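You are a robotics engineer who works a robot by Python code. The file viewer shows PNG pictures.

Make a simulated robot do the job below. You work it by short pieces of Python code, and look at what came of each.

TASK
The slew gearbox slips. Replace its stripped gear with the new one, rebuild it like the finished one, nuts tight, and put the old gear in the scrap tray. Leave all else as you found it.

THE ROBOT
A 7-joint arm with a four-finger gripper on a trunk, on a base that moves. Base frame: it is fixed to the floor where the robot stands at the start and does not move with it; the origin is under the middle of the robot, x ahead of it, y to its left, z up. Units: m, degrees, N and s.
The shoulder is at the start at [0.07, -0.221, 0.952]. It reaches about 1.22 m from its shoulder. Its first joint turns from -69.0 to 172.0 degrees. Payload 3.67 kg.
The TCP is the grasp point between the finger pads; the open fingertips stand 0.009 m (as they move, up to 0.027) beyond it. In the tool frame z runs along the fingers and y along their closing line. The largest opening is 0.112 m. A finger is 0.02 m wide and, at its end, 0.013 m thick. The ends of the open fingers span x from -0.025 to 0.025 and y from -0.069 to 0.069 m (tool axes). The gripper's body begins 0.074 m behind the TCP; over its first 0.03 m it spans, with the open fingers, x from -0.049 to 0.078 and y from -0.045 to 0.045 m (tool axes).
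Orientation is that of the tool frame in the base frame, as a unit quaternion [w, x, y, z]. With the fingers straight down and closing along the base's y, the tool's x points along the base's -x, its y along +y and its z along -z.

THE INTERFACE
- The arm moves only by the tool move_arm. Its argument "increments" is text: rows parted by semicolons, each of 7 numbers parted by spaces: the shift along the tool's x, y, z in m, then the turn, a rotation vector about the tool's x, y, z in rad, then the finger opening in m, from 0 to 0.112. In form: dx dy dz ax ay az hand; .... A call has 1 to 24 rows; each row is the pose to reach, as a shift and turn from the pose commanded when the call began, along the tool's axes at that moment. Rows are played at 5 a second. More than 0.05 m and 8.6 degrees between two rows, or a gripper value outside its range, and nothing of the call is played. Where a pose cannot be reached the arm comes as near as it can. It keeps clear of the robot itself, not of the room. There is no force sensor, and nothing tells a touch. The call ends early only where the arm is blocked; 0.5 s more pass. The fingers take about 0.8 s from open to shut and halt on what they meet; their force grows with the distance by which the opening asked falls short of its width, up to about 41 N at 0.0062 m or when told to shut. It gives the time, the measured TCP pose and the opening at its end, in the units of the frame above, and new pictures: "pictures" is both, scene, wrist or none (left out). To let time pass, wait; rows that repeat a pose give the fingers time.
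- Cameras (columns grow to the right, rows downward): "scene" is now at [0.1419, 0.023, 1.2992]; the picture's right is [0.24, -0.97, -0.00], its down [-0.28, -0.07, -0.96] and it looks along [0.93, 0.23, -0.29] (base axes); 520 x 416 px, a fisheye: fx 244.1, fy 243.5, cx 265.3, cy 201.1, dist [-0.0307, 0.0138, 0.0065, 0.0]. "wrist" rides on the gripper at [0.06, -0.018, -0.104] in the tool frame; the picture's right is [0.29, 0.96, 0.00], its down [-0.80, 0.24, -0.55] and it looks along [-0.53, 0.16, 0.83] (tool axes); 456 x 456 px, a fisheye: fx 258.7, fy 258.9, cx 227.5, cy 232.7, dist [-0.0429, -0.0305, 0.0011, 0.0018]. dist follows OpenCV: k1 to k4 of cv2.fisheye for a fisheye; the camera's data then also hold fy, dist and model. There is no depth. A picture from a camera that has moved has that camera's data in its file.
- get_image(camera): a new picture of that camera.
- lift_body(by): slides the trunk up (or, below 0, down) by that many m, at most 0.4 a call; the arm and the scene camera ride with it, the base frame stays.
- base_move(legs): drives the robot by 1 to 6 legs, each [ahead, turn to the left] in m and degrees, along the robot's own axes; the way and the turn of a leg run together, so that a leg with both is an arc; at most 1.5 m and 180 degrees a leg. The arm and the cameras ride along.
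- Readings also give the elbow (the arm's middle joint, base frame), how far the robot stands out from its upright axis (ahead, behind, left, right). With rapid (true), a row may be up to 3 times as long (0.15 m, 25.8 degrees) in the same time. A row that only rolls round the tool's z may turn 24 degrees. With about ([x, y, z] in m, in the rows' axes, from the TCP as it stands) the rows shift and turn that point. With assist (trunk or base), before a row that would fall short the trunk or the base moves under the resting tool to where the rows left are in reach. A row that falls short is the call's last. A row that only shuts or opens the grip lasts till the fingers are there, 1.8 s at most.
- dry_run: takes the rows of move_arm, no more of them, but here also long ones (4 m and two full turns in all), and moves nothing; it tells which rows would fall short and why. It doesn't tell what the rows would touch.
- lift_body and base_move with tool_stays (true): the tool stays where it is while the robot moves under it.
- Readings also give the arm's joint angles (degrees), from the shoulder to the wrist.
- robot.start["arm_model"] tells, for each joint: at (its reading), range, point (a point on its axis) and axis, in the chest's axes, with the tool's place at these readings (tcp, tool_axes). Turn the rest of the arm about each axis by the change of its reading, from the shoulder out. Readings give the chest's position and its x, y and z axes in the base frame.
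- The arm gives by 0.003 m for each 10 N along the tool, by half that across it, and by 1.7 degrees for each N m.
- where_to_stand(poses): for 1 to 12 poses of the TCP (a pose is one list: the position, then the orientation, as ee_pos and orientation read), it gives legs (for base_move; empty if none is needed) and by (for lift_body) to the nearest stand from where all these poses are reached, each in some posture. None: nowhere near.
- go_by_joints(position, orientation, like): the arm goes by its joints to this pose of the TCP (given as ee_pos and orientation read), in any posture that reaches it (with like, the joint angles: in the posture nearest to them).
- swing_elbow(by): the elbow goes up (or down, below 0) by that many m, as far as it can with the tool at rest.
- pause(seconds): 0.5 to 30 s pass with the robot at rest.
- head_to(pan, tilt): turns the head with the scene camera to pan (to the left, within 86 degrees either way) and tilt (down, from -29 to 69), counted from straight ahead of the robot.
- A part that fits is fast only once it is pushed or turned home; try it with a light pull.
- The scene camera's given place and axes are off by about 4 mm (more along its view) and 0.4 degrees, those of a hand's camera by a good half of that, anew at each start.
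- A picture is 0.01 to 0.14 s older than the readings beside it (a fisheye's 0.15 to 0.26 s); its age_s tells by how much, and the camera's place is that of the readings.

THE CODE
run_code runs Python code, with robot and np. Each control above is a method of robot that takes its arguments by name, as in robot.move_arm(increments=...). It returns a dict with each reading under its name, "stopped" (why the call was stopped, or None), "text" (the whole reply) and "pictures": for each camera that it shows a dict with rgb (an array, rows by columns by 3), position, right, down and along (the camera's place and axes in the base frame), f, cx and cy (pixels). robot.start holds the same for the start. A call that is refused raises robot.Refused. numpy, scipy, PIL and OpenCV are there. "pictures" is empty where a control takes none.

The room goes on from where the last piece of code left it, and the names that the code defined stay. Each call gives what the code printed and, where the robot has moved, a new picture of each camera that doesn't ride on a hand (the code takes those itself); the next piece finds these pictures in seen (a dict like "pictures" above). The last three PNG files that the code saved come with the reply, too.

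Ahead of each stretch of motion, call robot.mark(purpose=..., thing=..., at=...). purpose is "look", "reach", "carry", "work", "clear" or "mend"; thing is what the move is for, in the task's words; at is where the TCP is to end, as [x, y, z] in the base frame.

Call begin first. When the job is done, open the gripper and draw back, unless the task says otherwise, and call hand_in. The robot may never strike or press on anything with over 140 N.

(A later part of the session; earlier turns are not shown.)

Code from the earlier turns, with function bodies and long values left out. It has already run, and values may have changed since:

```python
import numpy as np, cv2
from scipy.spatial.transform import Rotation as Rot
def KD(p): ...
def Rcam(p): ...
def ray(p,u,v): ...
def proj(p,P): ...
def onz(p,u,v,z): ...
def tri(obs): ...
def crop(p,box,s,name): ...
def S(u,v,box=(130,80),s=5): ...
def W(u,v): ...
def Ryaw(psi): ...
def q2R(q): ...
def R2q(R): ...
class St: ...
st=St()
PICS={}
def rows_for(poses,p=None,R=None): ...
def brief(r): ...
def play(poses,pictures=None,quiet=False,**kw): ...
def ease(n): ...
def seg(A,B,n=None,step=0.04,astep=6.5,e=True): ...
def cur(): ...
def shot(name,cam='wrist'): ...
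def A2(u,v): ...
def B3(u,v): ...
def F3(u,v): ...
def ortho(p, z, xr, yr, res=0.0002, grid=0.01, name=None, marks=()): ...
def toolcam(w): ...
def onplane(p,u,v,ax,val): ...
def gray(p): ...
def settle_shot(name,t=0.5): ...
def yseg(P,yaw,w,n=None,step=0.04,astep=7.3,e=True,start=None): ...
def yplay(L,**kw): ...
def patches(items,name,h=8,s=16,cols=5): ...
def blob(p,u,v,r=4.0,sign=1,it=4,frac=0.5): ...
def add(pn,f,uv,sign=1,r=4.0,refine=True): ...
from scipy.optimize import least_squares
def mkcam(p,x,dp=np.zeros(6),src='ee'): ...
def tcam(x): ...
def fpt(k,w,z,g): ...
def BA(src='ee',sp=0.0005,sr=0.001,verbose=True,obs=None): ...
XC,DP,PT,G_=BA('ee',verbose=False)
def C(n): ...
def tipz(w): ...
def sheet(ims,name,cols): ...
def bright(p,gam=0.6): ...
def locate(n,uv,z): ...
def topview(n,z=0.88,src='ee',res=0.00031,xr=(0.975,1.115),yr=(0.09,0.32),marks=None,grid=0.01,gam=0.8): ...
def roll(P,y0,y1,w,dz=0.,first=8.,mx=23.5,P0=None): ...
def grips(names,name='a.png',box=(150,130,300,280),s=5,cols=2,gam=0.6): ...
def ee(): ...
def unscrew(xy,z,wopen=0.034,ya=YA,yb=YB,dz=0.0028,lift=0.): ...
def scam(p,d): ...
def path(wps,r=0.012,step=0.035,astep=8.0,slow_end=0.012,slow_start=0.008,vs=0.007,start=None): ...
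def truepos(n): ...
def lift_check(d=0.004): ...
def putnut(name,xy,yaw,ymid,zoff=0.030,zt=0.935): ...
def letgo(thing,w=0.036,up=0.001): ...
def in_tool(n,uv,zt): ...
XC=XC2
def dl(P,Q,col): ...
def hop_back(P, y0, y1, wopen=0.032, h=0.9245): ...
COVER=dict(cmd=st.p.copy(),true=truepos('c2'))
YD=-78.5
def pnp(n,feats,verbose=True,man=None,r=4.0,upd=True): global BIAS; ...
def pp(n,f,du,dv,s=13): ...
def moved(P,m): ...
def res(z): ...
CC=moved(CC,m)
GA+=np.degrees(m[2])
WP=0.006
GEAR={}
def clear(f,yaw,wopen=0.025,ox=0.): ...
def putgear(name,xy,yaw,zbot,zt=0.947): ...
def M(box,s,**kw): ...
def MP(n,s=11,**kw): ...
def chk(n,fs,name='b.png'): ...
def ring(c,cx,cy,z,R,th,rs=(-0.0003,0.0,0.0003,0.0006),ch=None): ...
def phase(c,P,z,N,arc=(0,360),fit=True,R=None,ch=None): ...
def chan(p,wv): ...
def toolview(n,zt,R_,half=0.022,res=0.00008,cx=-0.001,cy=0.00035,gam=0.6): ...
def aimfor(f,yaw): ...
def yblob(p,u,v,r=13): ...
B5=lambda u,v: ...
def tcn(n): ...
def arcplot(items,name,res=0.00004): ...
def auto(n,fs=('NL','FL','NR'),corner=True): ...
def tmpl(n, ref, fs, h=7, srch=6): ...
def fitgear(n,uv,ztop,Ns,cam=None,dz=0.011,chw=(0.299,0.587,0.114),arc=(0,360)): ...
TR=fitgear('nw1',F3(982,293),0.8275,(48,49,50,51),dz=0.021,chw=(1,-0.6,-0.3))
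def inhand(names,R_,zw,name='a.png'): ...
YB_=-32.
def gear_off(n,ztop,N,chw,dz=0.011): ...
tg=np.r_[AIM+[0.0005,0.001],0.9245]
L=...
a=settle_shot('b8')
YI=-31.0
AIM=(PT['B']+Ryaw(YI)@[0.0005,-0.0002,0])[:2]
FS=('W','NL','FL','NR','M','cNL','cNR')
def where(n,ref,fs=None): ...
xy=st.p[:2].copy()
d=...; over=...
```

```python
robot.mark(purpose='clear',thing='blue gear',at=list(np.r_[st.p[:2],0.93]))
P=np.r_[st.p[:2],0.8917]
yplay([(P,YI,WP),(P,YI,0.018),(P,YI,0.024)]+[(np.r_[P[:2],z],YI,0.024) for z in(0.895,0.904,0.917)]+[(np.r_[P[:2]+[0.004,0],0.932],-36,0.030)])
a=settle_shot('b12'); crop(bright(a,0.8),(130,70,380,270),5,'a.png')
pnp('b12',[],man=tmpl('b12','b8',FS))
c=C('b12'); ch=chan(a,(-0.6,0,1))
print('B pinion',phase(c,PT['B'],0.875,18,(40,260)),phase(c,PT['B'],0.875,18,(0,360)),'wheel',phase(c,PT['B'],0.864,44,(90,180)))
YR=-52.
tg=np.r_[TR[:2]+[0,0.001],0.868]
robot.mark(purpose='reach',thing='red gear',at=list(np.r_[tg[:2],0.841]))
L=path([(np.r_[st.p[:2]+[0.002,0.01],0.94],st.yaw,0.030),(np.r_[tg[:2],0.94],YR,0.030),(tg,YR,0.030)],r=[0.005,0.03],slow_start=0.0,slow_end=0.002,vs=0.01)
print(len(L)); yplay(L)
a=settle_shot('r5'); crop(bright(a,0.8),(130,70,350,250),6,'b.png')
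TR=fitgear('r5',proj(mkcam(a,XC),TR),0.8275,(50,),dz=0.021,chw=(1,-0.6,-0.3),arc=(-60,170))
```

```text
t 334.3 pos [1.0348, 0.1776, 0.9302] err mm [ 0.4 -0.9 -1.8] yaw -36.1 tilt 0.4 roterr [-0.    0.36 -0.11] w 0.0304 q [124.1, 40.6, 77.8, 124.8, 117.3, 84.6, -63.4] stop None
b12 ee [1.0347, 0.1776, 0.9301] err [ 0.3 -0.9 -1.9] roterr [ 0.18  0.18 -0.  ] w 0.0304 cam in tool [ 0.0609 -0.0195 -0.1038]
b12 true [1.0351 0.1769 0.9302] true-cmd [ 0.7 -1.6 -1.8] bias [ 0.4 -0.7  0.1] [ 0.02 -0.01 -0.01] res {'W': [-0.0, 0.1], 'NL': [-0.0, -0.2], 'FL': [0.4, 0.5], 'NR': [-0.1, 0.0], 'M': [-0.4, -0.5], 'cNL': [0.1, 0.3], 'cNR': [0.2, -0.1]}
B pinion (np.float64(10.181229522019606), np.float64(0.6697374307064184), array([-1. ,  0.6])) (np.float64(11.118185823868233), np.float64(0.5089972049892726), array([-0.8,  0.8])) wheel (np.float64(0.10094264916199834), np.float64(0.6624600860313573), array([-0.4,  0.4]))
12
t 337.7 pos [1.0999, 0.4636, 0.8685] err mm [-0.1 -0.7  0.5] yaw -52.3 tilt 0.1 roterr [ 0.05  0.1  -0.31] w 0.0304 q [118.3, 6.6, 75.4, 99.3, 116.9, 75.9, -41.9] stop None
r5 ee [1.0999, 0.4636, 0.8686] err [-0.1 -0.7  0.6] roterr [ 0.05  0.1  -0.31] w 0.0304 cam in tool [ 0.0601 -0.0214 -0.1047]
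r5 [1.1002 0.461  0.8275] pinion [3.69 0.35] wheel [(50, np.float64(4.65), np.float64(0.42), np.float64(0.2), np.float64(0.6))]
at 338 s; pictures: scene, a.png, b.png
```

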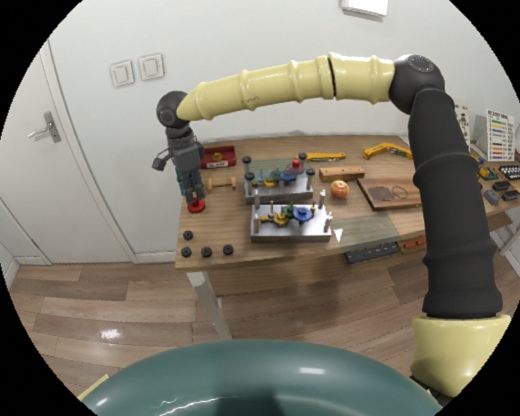

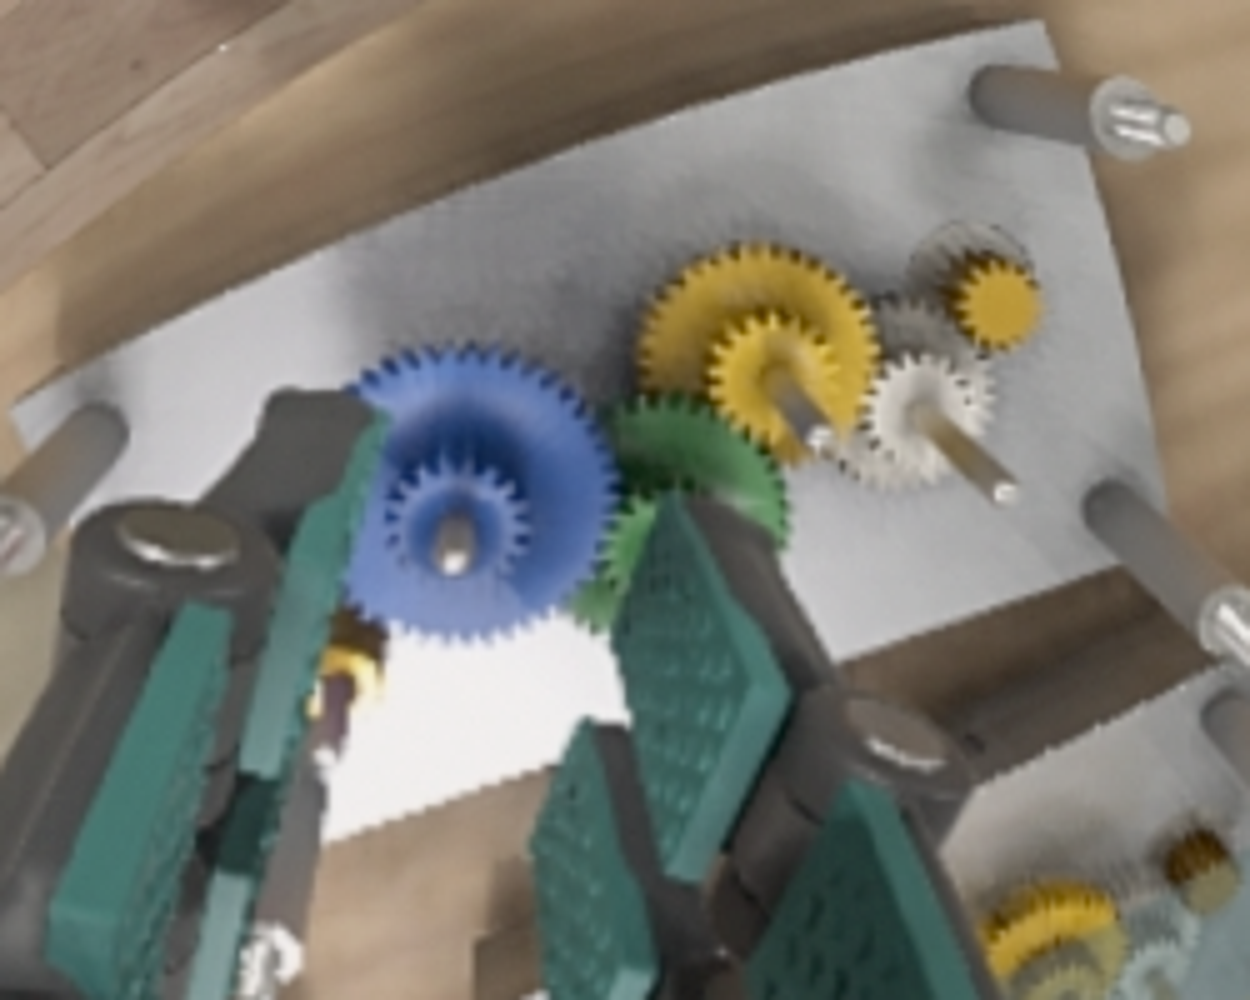

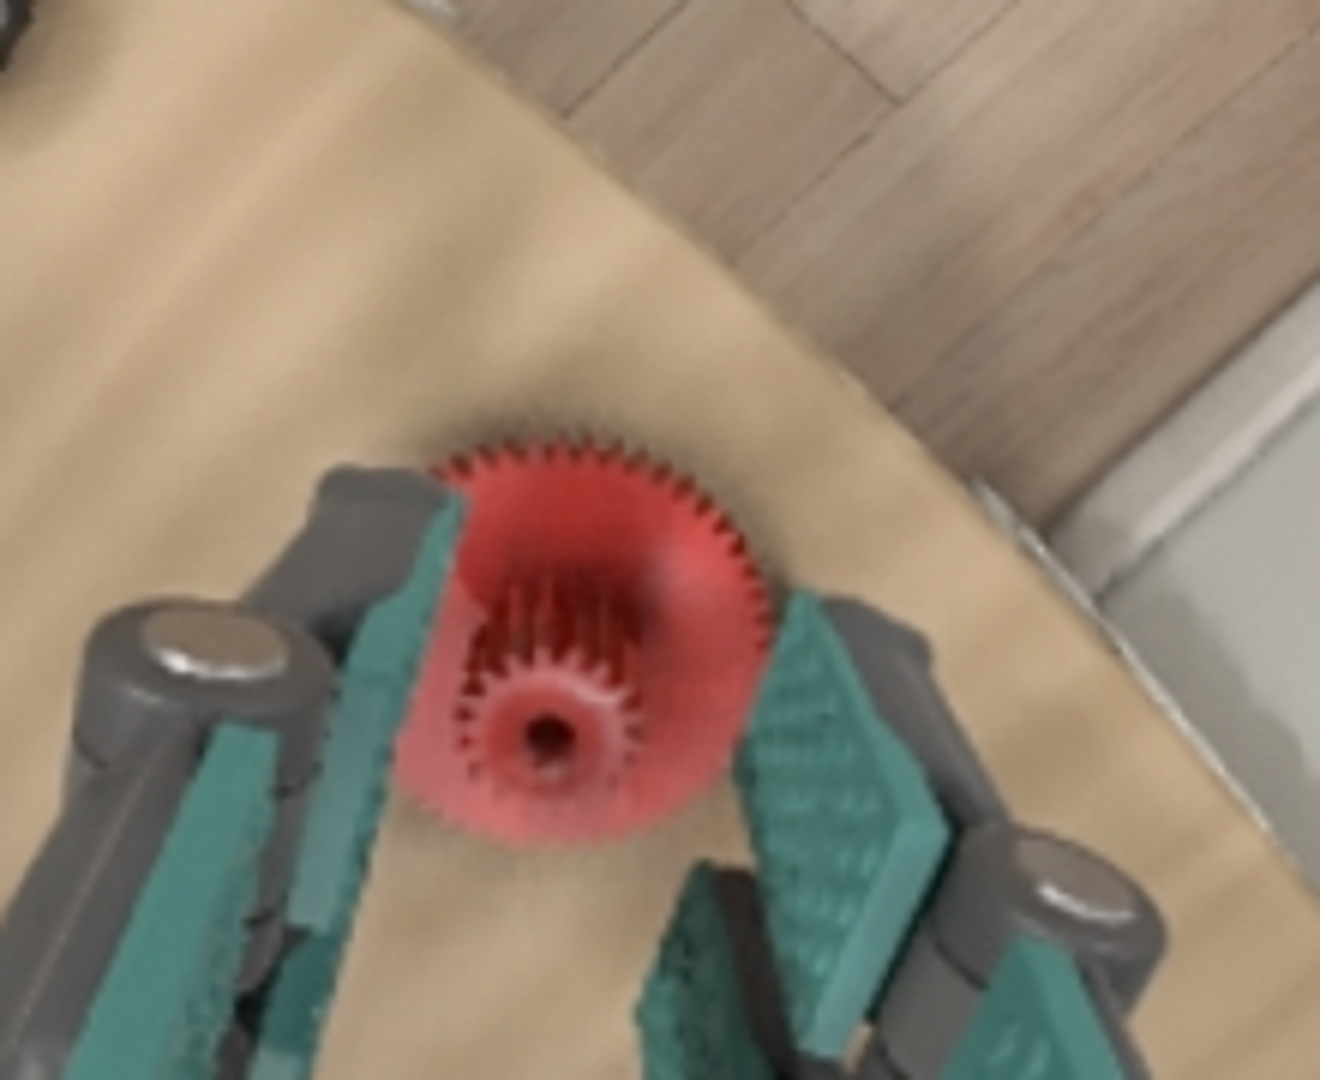

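```python
d=TR-ee(); P=np.r_[st.p[:2]+d[:2]*0.8,0.8405]
yplay([(P+[0,0,0.021],YR,0.029),(P+[0,0,0.009],YR,0.028),(P,YR,0.027)])
a=settle_shot('r6'); a['guess']=TR; o=gear_off('r6',0.8275,50,None); print('gear-hand',o*1000, a['eR'].T@o*1000)
if np.linalg.norm(o[:2])>0.001: P=P+np.r_[o[:2]*0.7,0]
yplay([(P,YR,0.021),(P,YR,WP)])
a=settle_shot('r7')
YI=-54.5
AIM=GEAR['R']['true'][:2].copy()
tg=np.r_[AIM+[-0.0005,0.002],0.931]
robot.mark(purpose='carry',thing='red gear',at=list(np.r_[AIM,0.907]))
L=path([(np.r_[st.p[:2],0.956],st.yaw,WP),(tg+[0,0,0.021],YI,WP),(tg,YI,WP)],r=[0.02,0.012],slow_start=0.005,slow_end=0.002,vs=0.008)
print(len(L)); yplay(L)
for n in('r2','r3'):
    for f,v in tmpl(n,'r1',('M','cNL')).items(): PICS[n]['obs'][f]=np.array(v)
FS=('W','Y','G','B','M','cNL')
d,over=where('r8','r3')
crop(bright(PICS['r8'],0.8),(100,10,400,260),5,'a.png')
inhand(['r8','r3','r2'],0.026,0.0335,'b.png')
sheet([toolview(n,0.0135,0.010,cx=0,cy=0,half=0.015,res=0.00006) for n in('r8','r3','r2')],'c.png',3)
```

```text
t 339.2 pos [1.1003, 0.4616, 0.8411] err mm [ 0.  -0.6  0.6] yaw -52.3 tilt 0.2 roterr [ 0.1   0.21 -0.31] w 0.0264 q [116.9, 6.5, 74.0, 100.1, 115.2, 74.1, -41.3] stop None
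r6 ee [1.1004, 0.4612, 0.8412] err [ 0.1 -1.   0.7] roterr [ 0.1   0.21 -0.31] w 0.0264 cam in tool [ 0.0607 -0.0198 -0.103 ]
gear-hand [ -0.3702   0.2194 -13.7   ] [ 0.3508 -0.1347 13.7016]
t 341.6 pos [1.1014, 0.4612, 0.8423] err mm [ 1.1 -1.   1.8] yaw -52.3 tilt 0.2 roterr [ 0.1   0.21 -0.31] w 0.0133 q [116.9, 6.6, 74.1, 100.2, 115.3, 74.2, -41.3] stop None
r7 ee [1.1015, 0.4612, 0.8422] err [ 1.2 -1.   1.7] roterr [ 0.1   0.21 -0.31] w 0.0133 cam in tool [ 0.0602 -0.0194 -0.1042]
16
t 346.4 pos [1.0525, 0.151, 0.9305] err mm [-0.4  0.2 -0.5] yaw -54.5 tilt 0.1 roterr [ 0.05  0.1  -0.01] w 0.0133 q [126.4, 42.9, 74.1, 123.7, 117.3, 84.2, -49.3] stop None
r8 ee [1.0526, 0.1512, 0.9303] err [-0.3  0.4 -0.7] roterr [ 0.05  0.1  -0.01] w 0.0133 cam in tool [ 0.0595 -0.0207 -0.1029]
r8 true [1.053  0.1496 0.9301] true-cmd [ 0.1 -1.1 -0.9] bias [ 0.4 -1.6 -0.2] [-0.01  0.01  0.01] res {'W': [-0.0, 0.0], 'Y': [0.1, 0.1], 'G': [0.5, 0.2], 'B': [-0.1, -0.2], 'M': [-0.0, -0.1], 'cNL': [-0.3, -0.0]}
   to go mm [ 0.4 -0.9] above aim mm -0.9
at 347 s; pictures: scene, a.png, b.png, c.png
```

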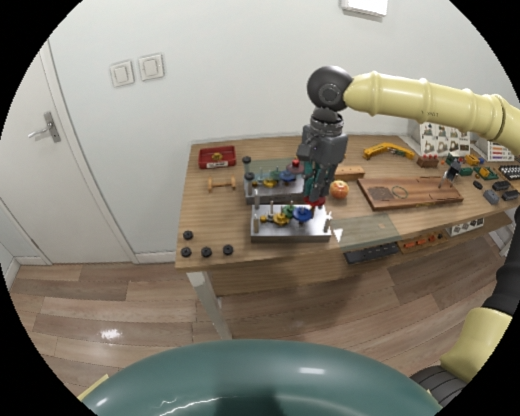

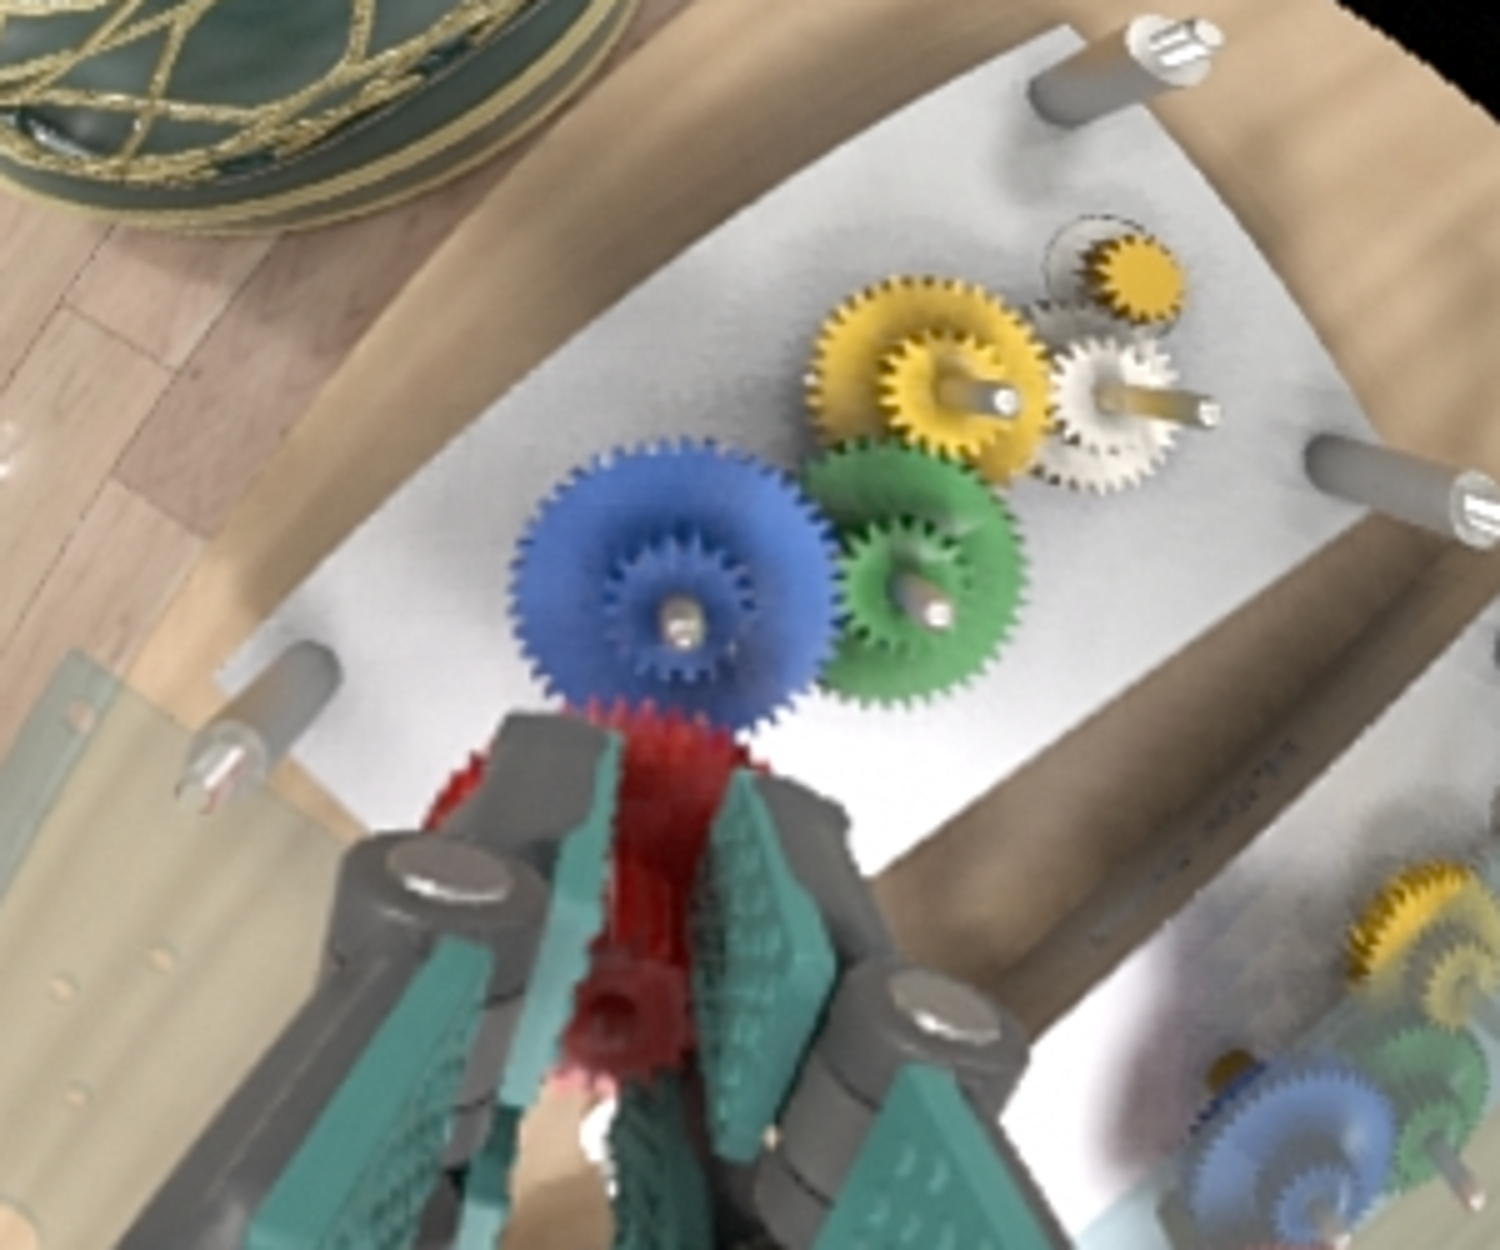

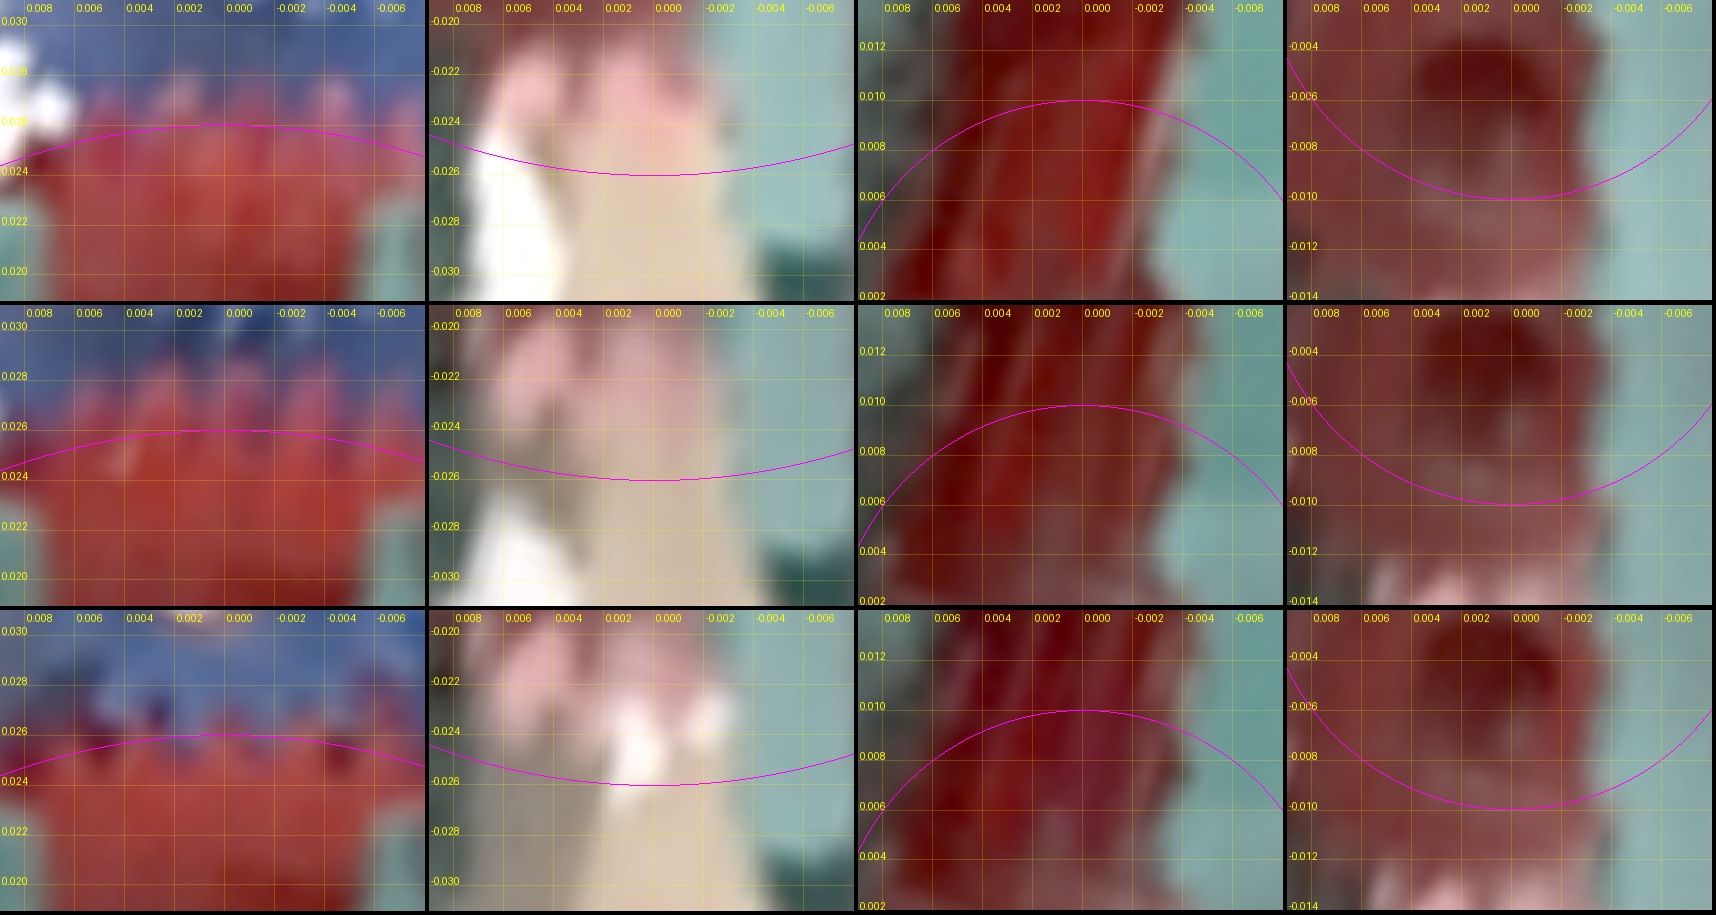

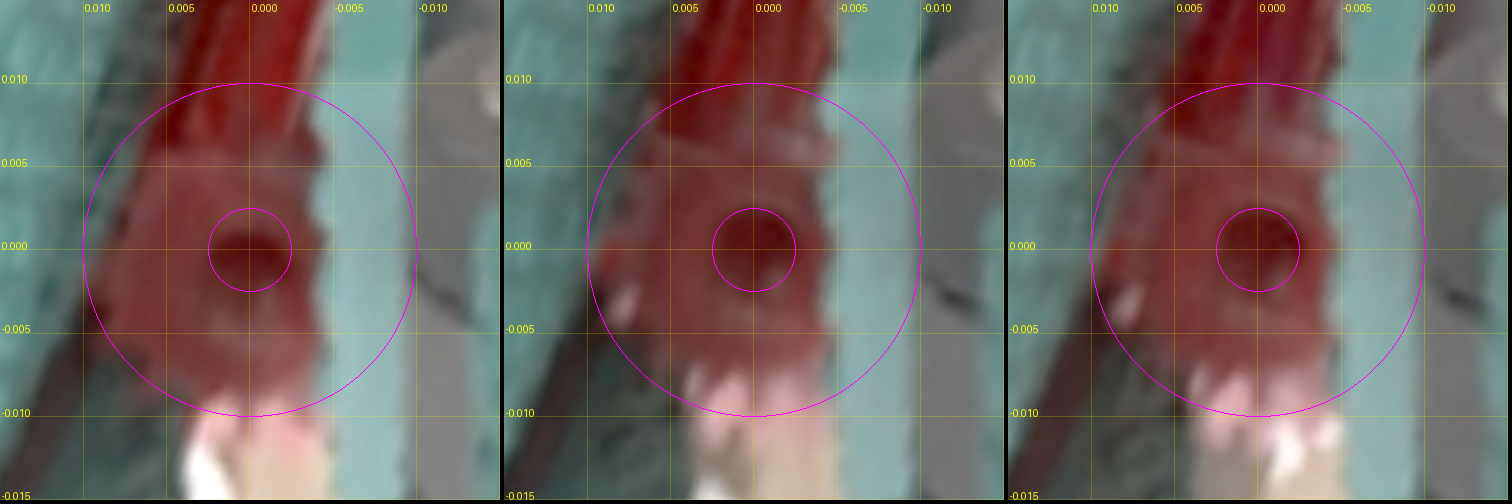

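```python
YI=-57.3; AIM=np.array([1.0530,0.1492])
robot.mark(purpose='work',thing='red gear',at=list(np.r_[AIM,0.907]))
d=AIM-truepos('r8')[:2]; xy=st.p[:2]+d*0.9
yplay([(np.r_[xy,z],YI,WP) for z in(0.928,0.925,0.9222)])
d,over=where('r9','r8')
grips(['r8','r9'],box=(190,100,280,190),s=8,gam=0.6)
```

```text
t 347.9 pos [1.0522, 0.1498, 0.9222] err mm [-0.7 -0.6  0. ] yaw -57.4 tilt 0.2 roterr [-0.05  0.16 -0.09] w 0.0133 q [126.3, 42.8, 73.4, 124.1, 116.8, 83.4, -46.5] stop None
r9 ee [1.0521, 0.1498, 0.9223] err [-0.8 -0.6  0.1] roterr [ 0.1  -0.05 -0.09] w 0.0133 cam in tool [ 0.0604 -0.0197 -0.104 ]
r9 true [1.0523 0.1495 0.9228] true-cmd [-0.6 -0.8  0.6] bias [ 0.2 -0.3  0.5] [-0.01  0.02  0.06] res {'W': [0.1, 0.0], 'Y': [0.1, 0.2], 'G': [0.8, -0.1], 'B': [0.0, 0.1], 'M': [-0.2, -0.4], 'cNL': [-0.5, -0.1]}
   to go mm [ 0.7 -0.3] above aim mm 0.6
at 348 s; pictures: scene, a.png
```

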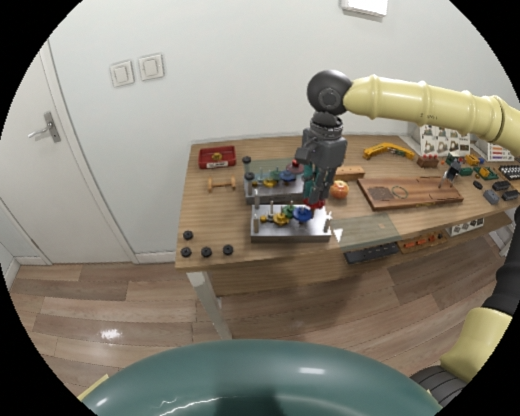

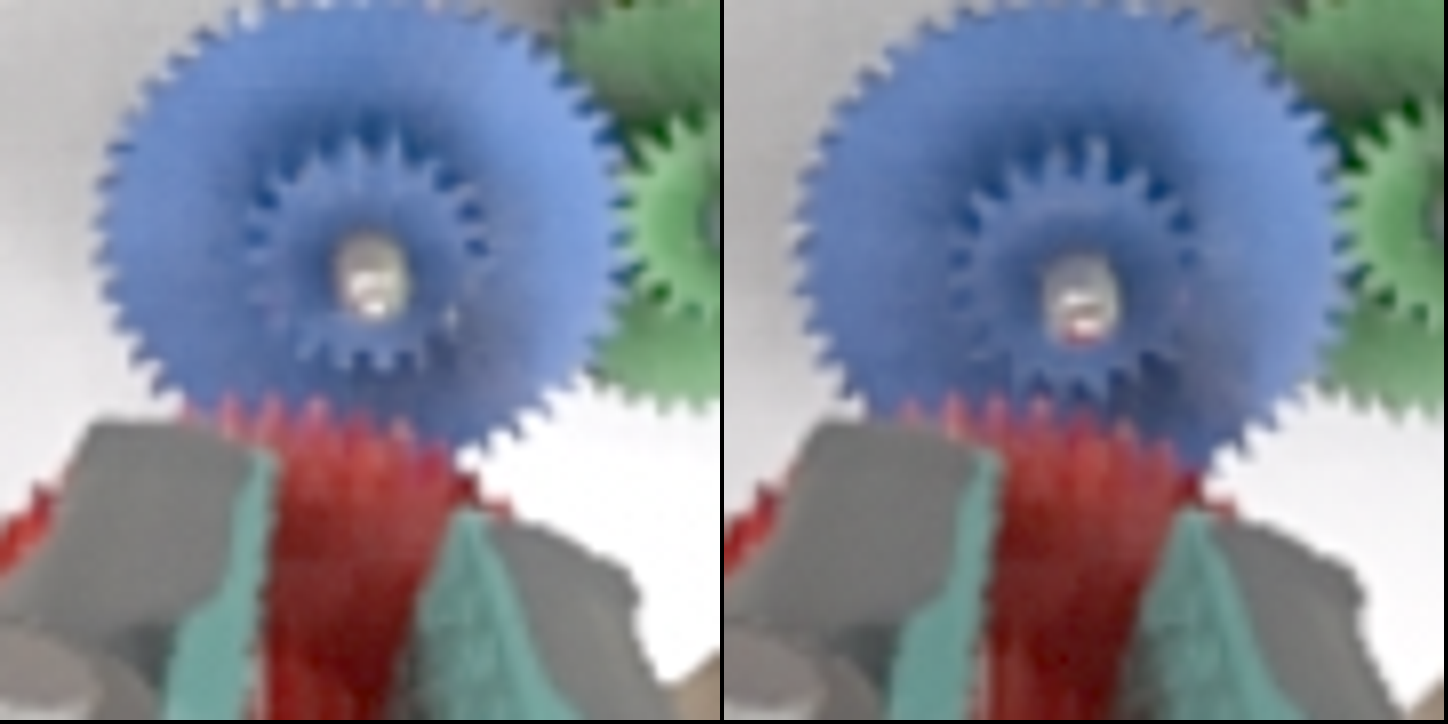

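```python
xy=st.p[:2]+[0.0004,-0.0002]
yplay([(np.r_[xy,z],YI,WP) for z in(0.9205,0.918,0.9155,0.913)])
d,over=where('r10','r8')
if over<0.0015:
    yplay([(np.r_[xy,z],YI,WP) for z in(0.910,0.907,0.9045)])
    d,over=where('r11','r10')
    grips(['r10','r11'],box=(170,80,320,240),s=5,gam=0.6)
else: grips(['r9','r10'],box=(170,80,320,240),s=5,gam=0.6)
```

```text
t 349.4 pos [1.0516, 0.1499, 0.9133] err mm [-1.7 -0.3  0.3] yaw -57.2 tilt 0.3 roterr [0.16 0.3  0.07] w 0.0133 q [125.7, 42.9, 72.8, 124.5, 116.1, 82.7, -46.4] stop None
r10 ee [1.0516, 0.1499, 0.9133] err [-1.7 -0.3  0.3] roterr [0.11 0.2  0.07] w 0.0133 cam in tool [ 0.0585 -0.0192 -0.1037]
r10 true [1.0531 0.1495 0.9128] true-cmd [-0.2 -0.7 -0.2] bias [ 1.5 -0.4 -0.5] [ 0.01  0.   -0.01] res {'W': [-0.1, 0.1], 'Y': [-0.0, 0.3], 'G': [0.2, -0.4], 'B': [-0.1, -0.0], 'M': [0.0, -0.1], 'cNL': [1.3, -1.1]}
   to go mm [-0.1 -0.3] above aim mm -0.2
t 350.8 pos [1.0519, 0.1504, 0.906] err mm [-1.4  0.2  1.5] yaw -57.2 tilt 0.3 roterr [0.21 0.15 0.07] w 0.0133 q [125.4, 43.0, 72.5, 124.8, 115.4, 82.2, -46.2] stop None
r11 ee [1.0519, 0.1504, 0.906] err [-1.4  0.2  1.5] roterr [0.21 0.15 0.07] w 0.0133 cam in tool [ 0.0602 -0.0194 -0.1039]
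r11 true [1.0531 0.1494 0.9064] true-cmd [-0.2 -0.8  1.9] bias [ 1.2 -1.   0.4] [0.   0.01 0.01] res {'W': [-0.1, -0.1], 'Y': [0.3, 0.4], 'G': [0.1, -0.3], 'B': [-0.2, 0.3], 'M': [-0.1, -0.1], 'cNL': [4.3, -2.9]}
   to go mm [-0.1 -0.2] above aim mm 1.9
at 351 s; pictures: scene, a.png
```

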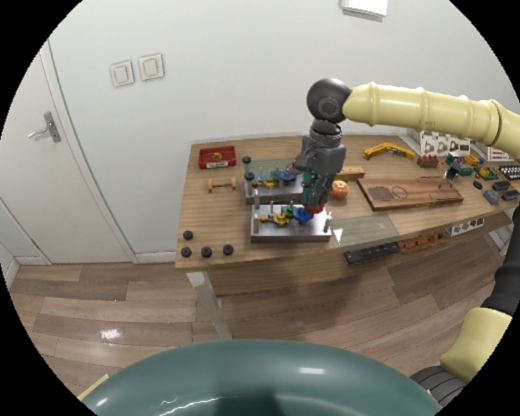

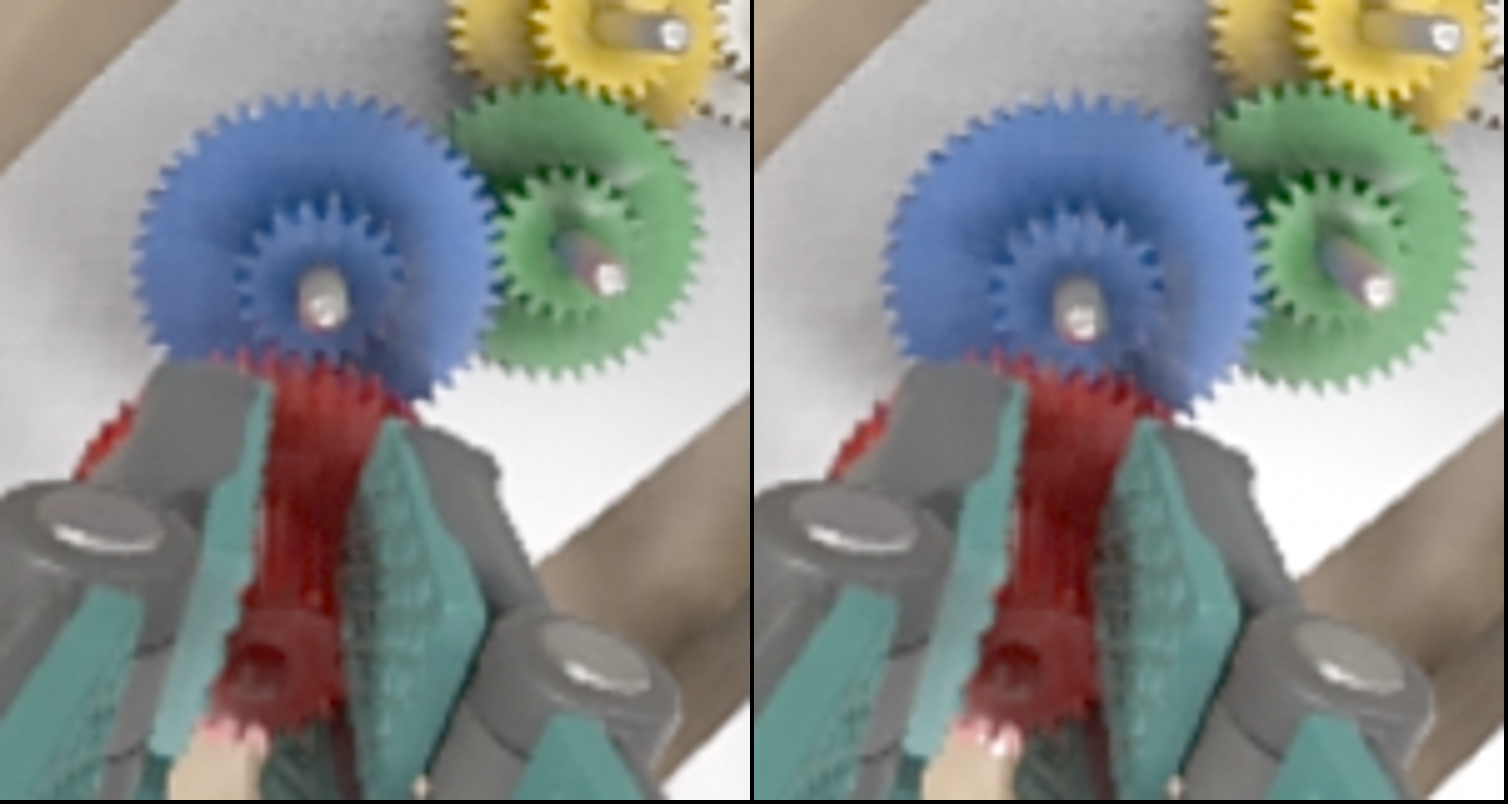

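```python
robot.mark(purpose='clear',thing='red gear',at=list(np.r_[st.p[:2],0.93]))
P=np.r_[st.p[:2],0.9065]
yplay([(P,YI,WP),(P,YI,0.018),(P,YI,0.026)]+[(np.r_[P[:2],z],YI,0.027) for z in(0.911,0.921)]+[(np.r_[P[:2],0.931],-59,0.036)])
a=settle_shot('r12'); pnp('r12',[],man=tmpl('r12','r8',FS))
ims=[]
for n in('r1','r12'):
    ims.append(ortho(bright(C(n),0.8),0.874,(1.0,1.085),(0.12,0.285),0.00021,grid=0.01))
    ims.append(ortho(bright(C(n),0.8),0.854,(1.0,1.085),(0.12,0.285),0.00021,grid=0.01))
sheet(ims,'a.png',2)
tg=np.r_[COVER['down'][:2],0.836]
robot.mark(purpose='reach',thing='cover',at=list(COVER['down']))
L=path([(np.r_[st.p[:2]+[0,-0.01],0.938],-61,0.045),(np.r_[tg[:2],0.925],YD,0.112),(tg,YD,0.112)],r=[0.005,0.04],slow_start=0.0,slow_end=0.002,vs=0.01)
print(len(L)); yplay(L)
a=settle_shot('c5'); crop(bright(a,0.8),(0,0,456,400),3,'b.png')
```

```text
t 353.4 pos [1.0528, 0.1506, 0.9316] err mm [-0.5  0.4  0.6] yaw -59.1 tilt 0.1 roterr [-0.1   0.06 -0.08] w 0.0358 q [127.2, 42.7, 73.3, 123.6, 117.6, 83.7, -45.3] stop None
r12 ee [1.0529, 0.1504, 0.9314] err [-0.4  0.2  0.4] roterr [-0.1   0.06 -0.08] w 0.0358 cam in tool [ 0.0593 -0.0196 -0.1036]
r12 true [1.0531 0.1493 0.9311] true-cmd [-0.2 -0.9  0.1] bias [ 0.2 -1.1 -0.3] [-0.    0.01  0.11] res {'W': [-0.1, -0.1], 'Y': [-0.1, 0.0], 'G': [0.5, 0.2], 'B': [0.1, 0.0], 'M': [-0.1, -0.2], 'cNL': [-0.0, -0.1]}
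9
t 356.1 pos [1.0371, -0.0049, 0.8359] err mm [-0.9 -1.9 -0.1] yaw -78.4 tilt 0.2 roterr [-0.02  0.16  0.11] w 0.1108 q [125.6, 62.1, 63.8, 131.5, 106.0, 84.3, -36.5] stop None
c5 ee [1.0365, -0.0048, 0.8358] err [-1.5 -1.8 -0.2] roterr [-0.02  0.16  0.11] w 0.1108 cam in tool [ 0.0593 -0.0185 -0.103 ]
at 357 s; pictures: scene, a.png, b.png
```

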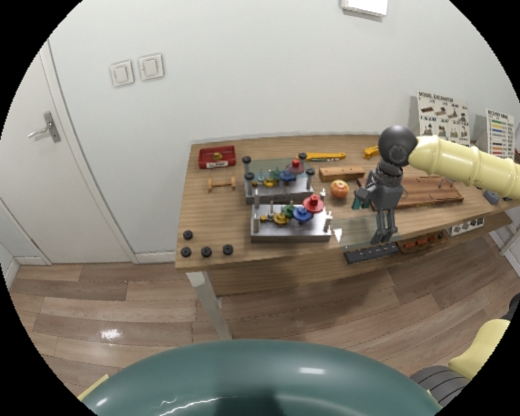

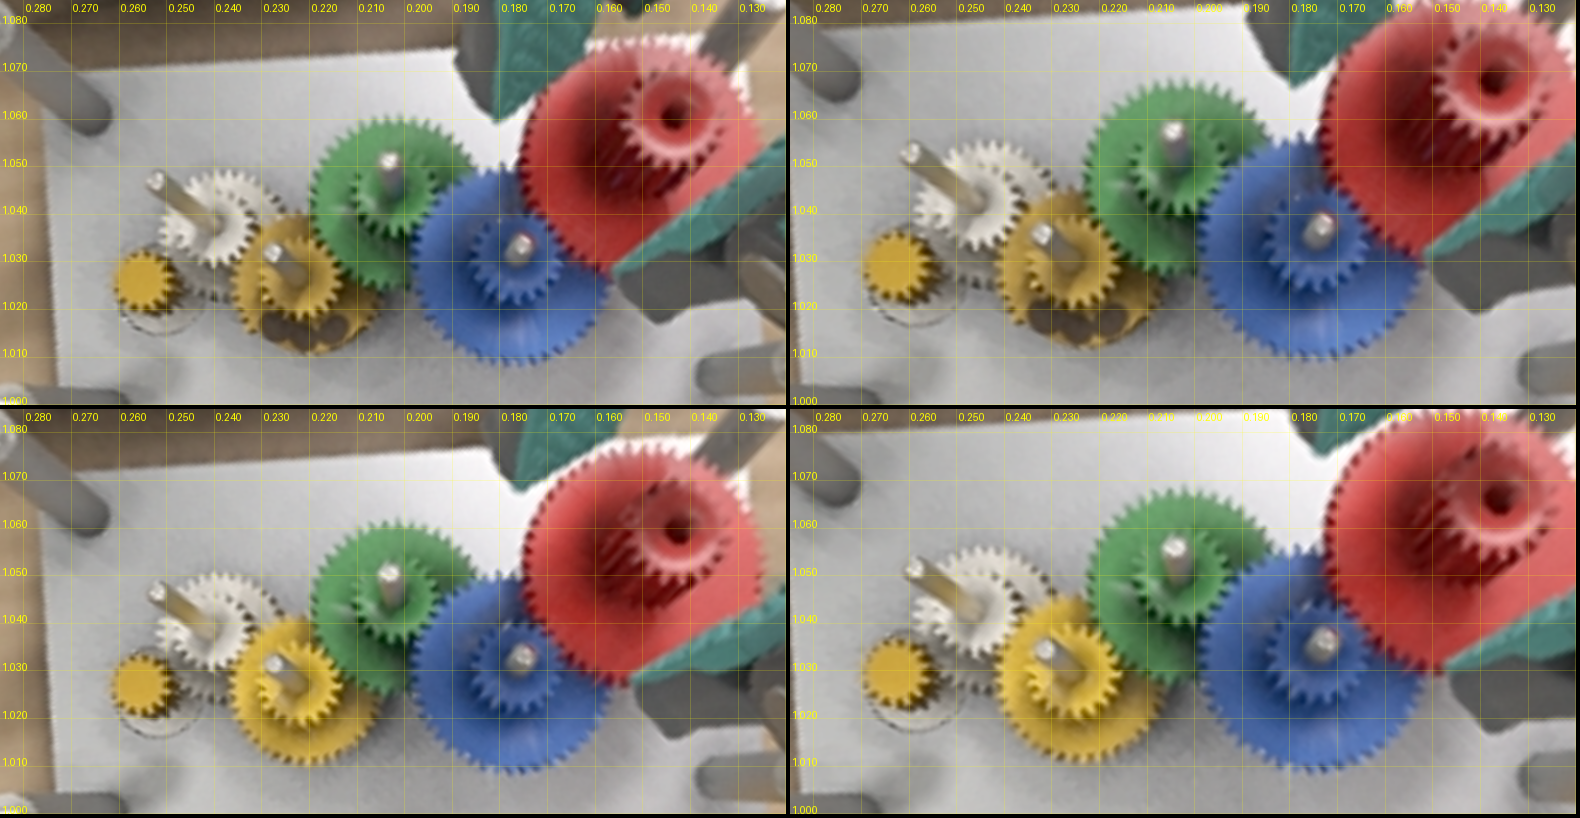

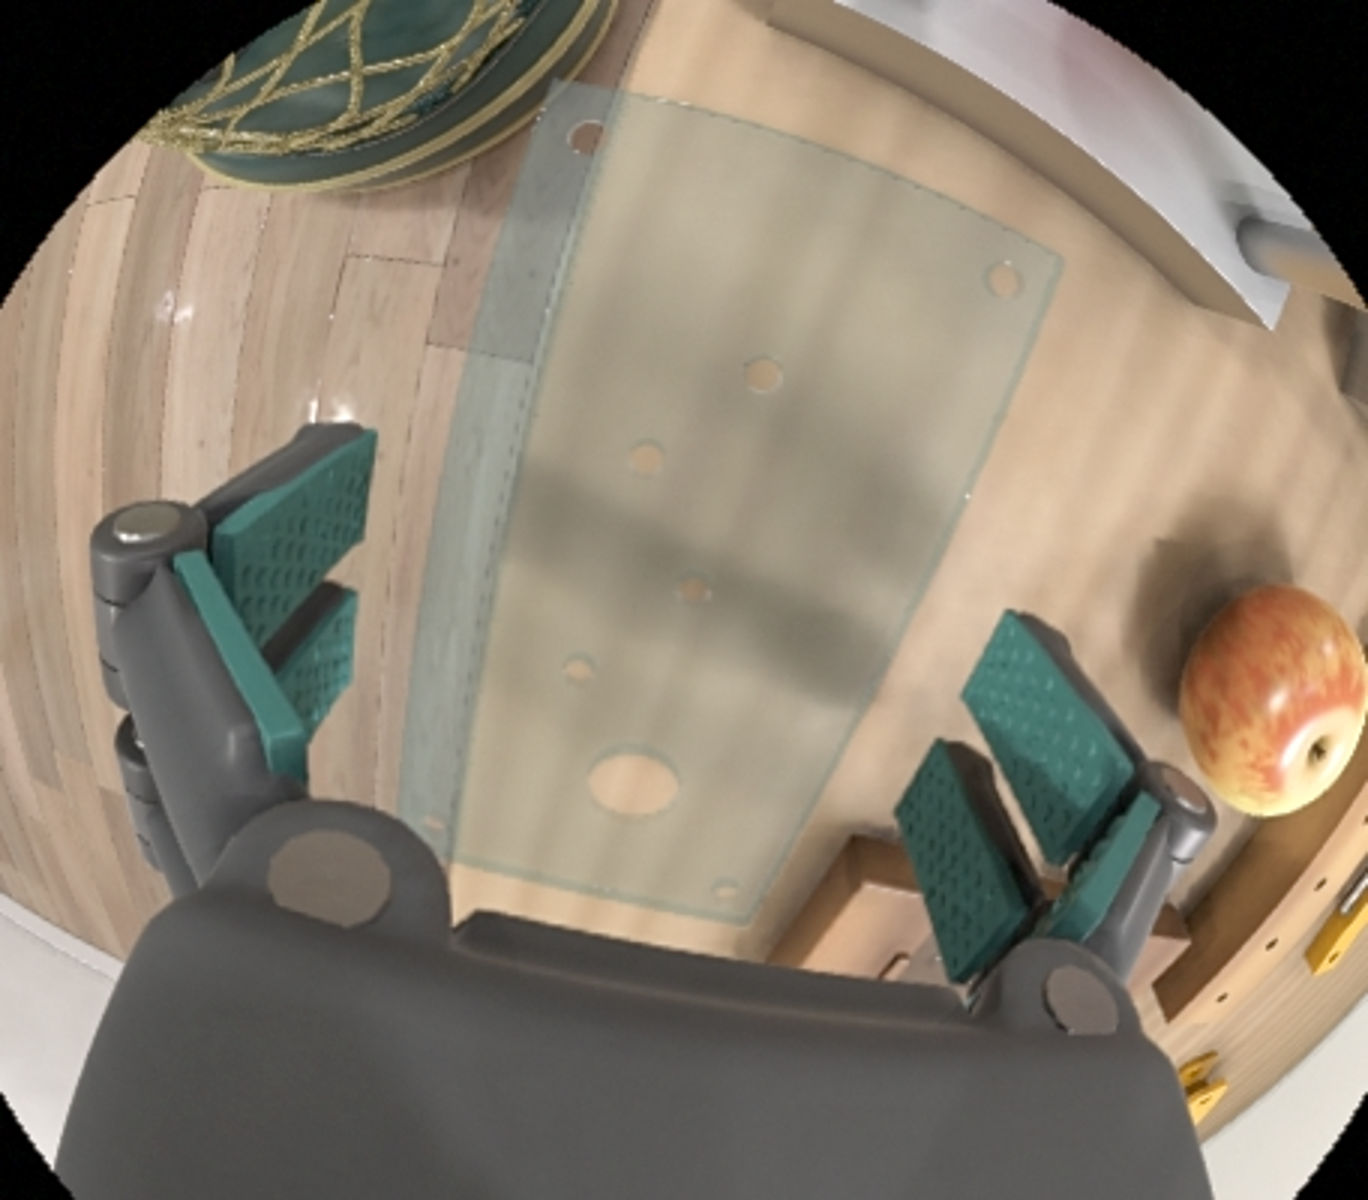

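```python
PT['Rpin']=np.array([1.0536,0.1489,0.8835])
Rb=Ryaw(GA-90)
HOLE={f:(Rb.T@(PT[f]-CC))*[1,1,0] for f in('NL','FL','NR','FR','W','Y','G','B','Rpin')}
def holeblob(p,uv,r):
    q=dict(p); ch=np.clip(chan(p,(1.0,-1.0,0))*4+100,0,255).astype(np.uint8); q['rgb']=np.dstack([ch]*3)
    return blob(q,*uv,r=r,frac=0.5)
def coverfit(n,guess,tilt=False,verbose=True):
    obs={f:holeblob(PICS[n],uv,22 if f=='Rpin' else 9) for f,uv in guess.items()}
    c=tcam(XC); X=np.array([HOLE[f] for f in obs]); U=np.array(list(obs.values()))
    def model(z): return Rot.from_rotvec(z[3:]).apply(X)+z[:3]
    s=least_squares(lambda z:np.r_[((proj(c,model(z))-U)/0.4).ravel(),z[3:5]/(0.01 if tilt else 0.003)],[0,0,0.015,0,0,0],x_scale=0.001,loss='soft_l1')
    if verbose: print(n,'cover in tool mm',np.round(s.x[:3]*1000,2),'deg',np.round(np.degrees(s.x[3:]),2),dict(zip(obs,np.round(proj(c,model(s.x))-U,1).tolist())))
    return s.x
g4_={f:F3(*v) for f,v in dict(NL=(560,121),FL=(1048,286),W=(771,398),Y=(635,497),G=(691,645),B=(564,735),Rpin=(629,854)).items()}
g5_={f:F3(*v) for f,v in dict(NL=(586,137),FL=(1004,280),W=(763,375),Y=(647,458),G=(693,589),B=(578,669),Rpin=(633,785),NR=(432,823),FR=(725,889)).items()}
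z4=coverfit('c4',g4_); z5=coverfit('c5',g5_)
```

```text
c4 cover in tool mm [-1.41 -0.18 12.75] deg [-0.03  0.08 -0.29] {'NL': [-0.1, -0.4], 'FL': [-0.5, 0.5], 'W': [0.1, 0.0], 'Y': [-0.0, -0.1], 'G': [0.1, -0.2], 'B': [-0.1, -0.2], 'Rpin': [0.3, 0.9]}
c5 cover in tool mm [-1.18  0.38 35.36] deg [-0.09  0.1   0.45] {'NL': [0.1, -0.2], 'FL': [-0.9, 0.3], 'W': [0.1, 0.0], 'Y': [-0.0, -0.1], 'G': [0.0, -0.1], 'B': [-0.1, -0.1], 'Rpin': [0.2, 1.1], 'NR': [-1.2, 0.1], 'FR': [0.8, -0.4]}
at 357 s; pictures: none, as the robot has not moved
```

```python
YD2=YD-0.7
P=np.r_[st.p[:2]+(Ryaw(YD)@[-0.0005,0.0004,0])[:2],0.8130]
yplay([(P+[0,0,0.015],YD2,0.112),(P+[0,0,0.006],YD2,0.112),(P,YD2,0.112),(P,YD2,0.105),(P,YD2,0.088)])
robot.mark(purpose='carry',thing='cover',at=list(np.r_[CC[:2],0.89]))
yplay([(P+[0,0,h],YD2,0.088) for h in(0.003,0.008,0.015)])
a=settle_shot('c6'); crop(bright(a,0.8),(0,0,456,400),3,'a.png')
z6=coverfit('c6',g4_,tilt=True)
```

```text
t 358.4 pos [1.0382, -0.0066, 0.8145] err mm [-0.3 -3.2  1.5] yaw -79.3 tilt 0.3 roterr [ 0.1  -0.23 -0.09] w 0.1002 q [124.4, 62.4, 62.5, 132.2, 103.6, 82.4, -35.2] stop None
t 359.4 pos [1.0368, -0.0059, 0.8279] err mm [-1.7 -2.5 -0.1] yaw -79.3 tilt 0.3 roterr [ 0.06  0.25 -0.09] w 0.1002 q [125.4, 62.1, 63.0, 131.8, 105.3, 83.4, -35.4] stop None
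c6 ee [1.0371, -0.0059, 0.8278] err [-1.4 -2.5 -0.2] roterr [ 0.06  0.25 -0.09] w 0.1002 cam in tool [ 0.0609 -0.0197 -0.1035]
c6 cover in tool mm [ 0.14 -0.13 14.72] deg [-0.21  0.43 -0.19] {'NL': [-0.1, -0.4], 'FL': [-0.3, 0.5], 'W': [0.1, 0.1], 'Y': [-0.1, 0.1], 'G': [0.1, -0.3], 'B': [-0.1, -0.4], 'Rpin': [0.4, 0.9]}
at 360 s; pictures: scene, a.png
```

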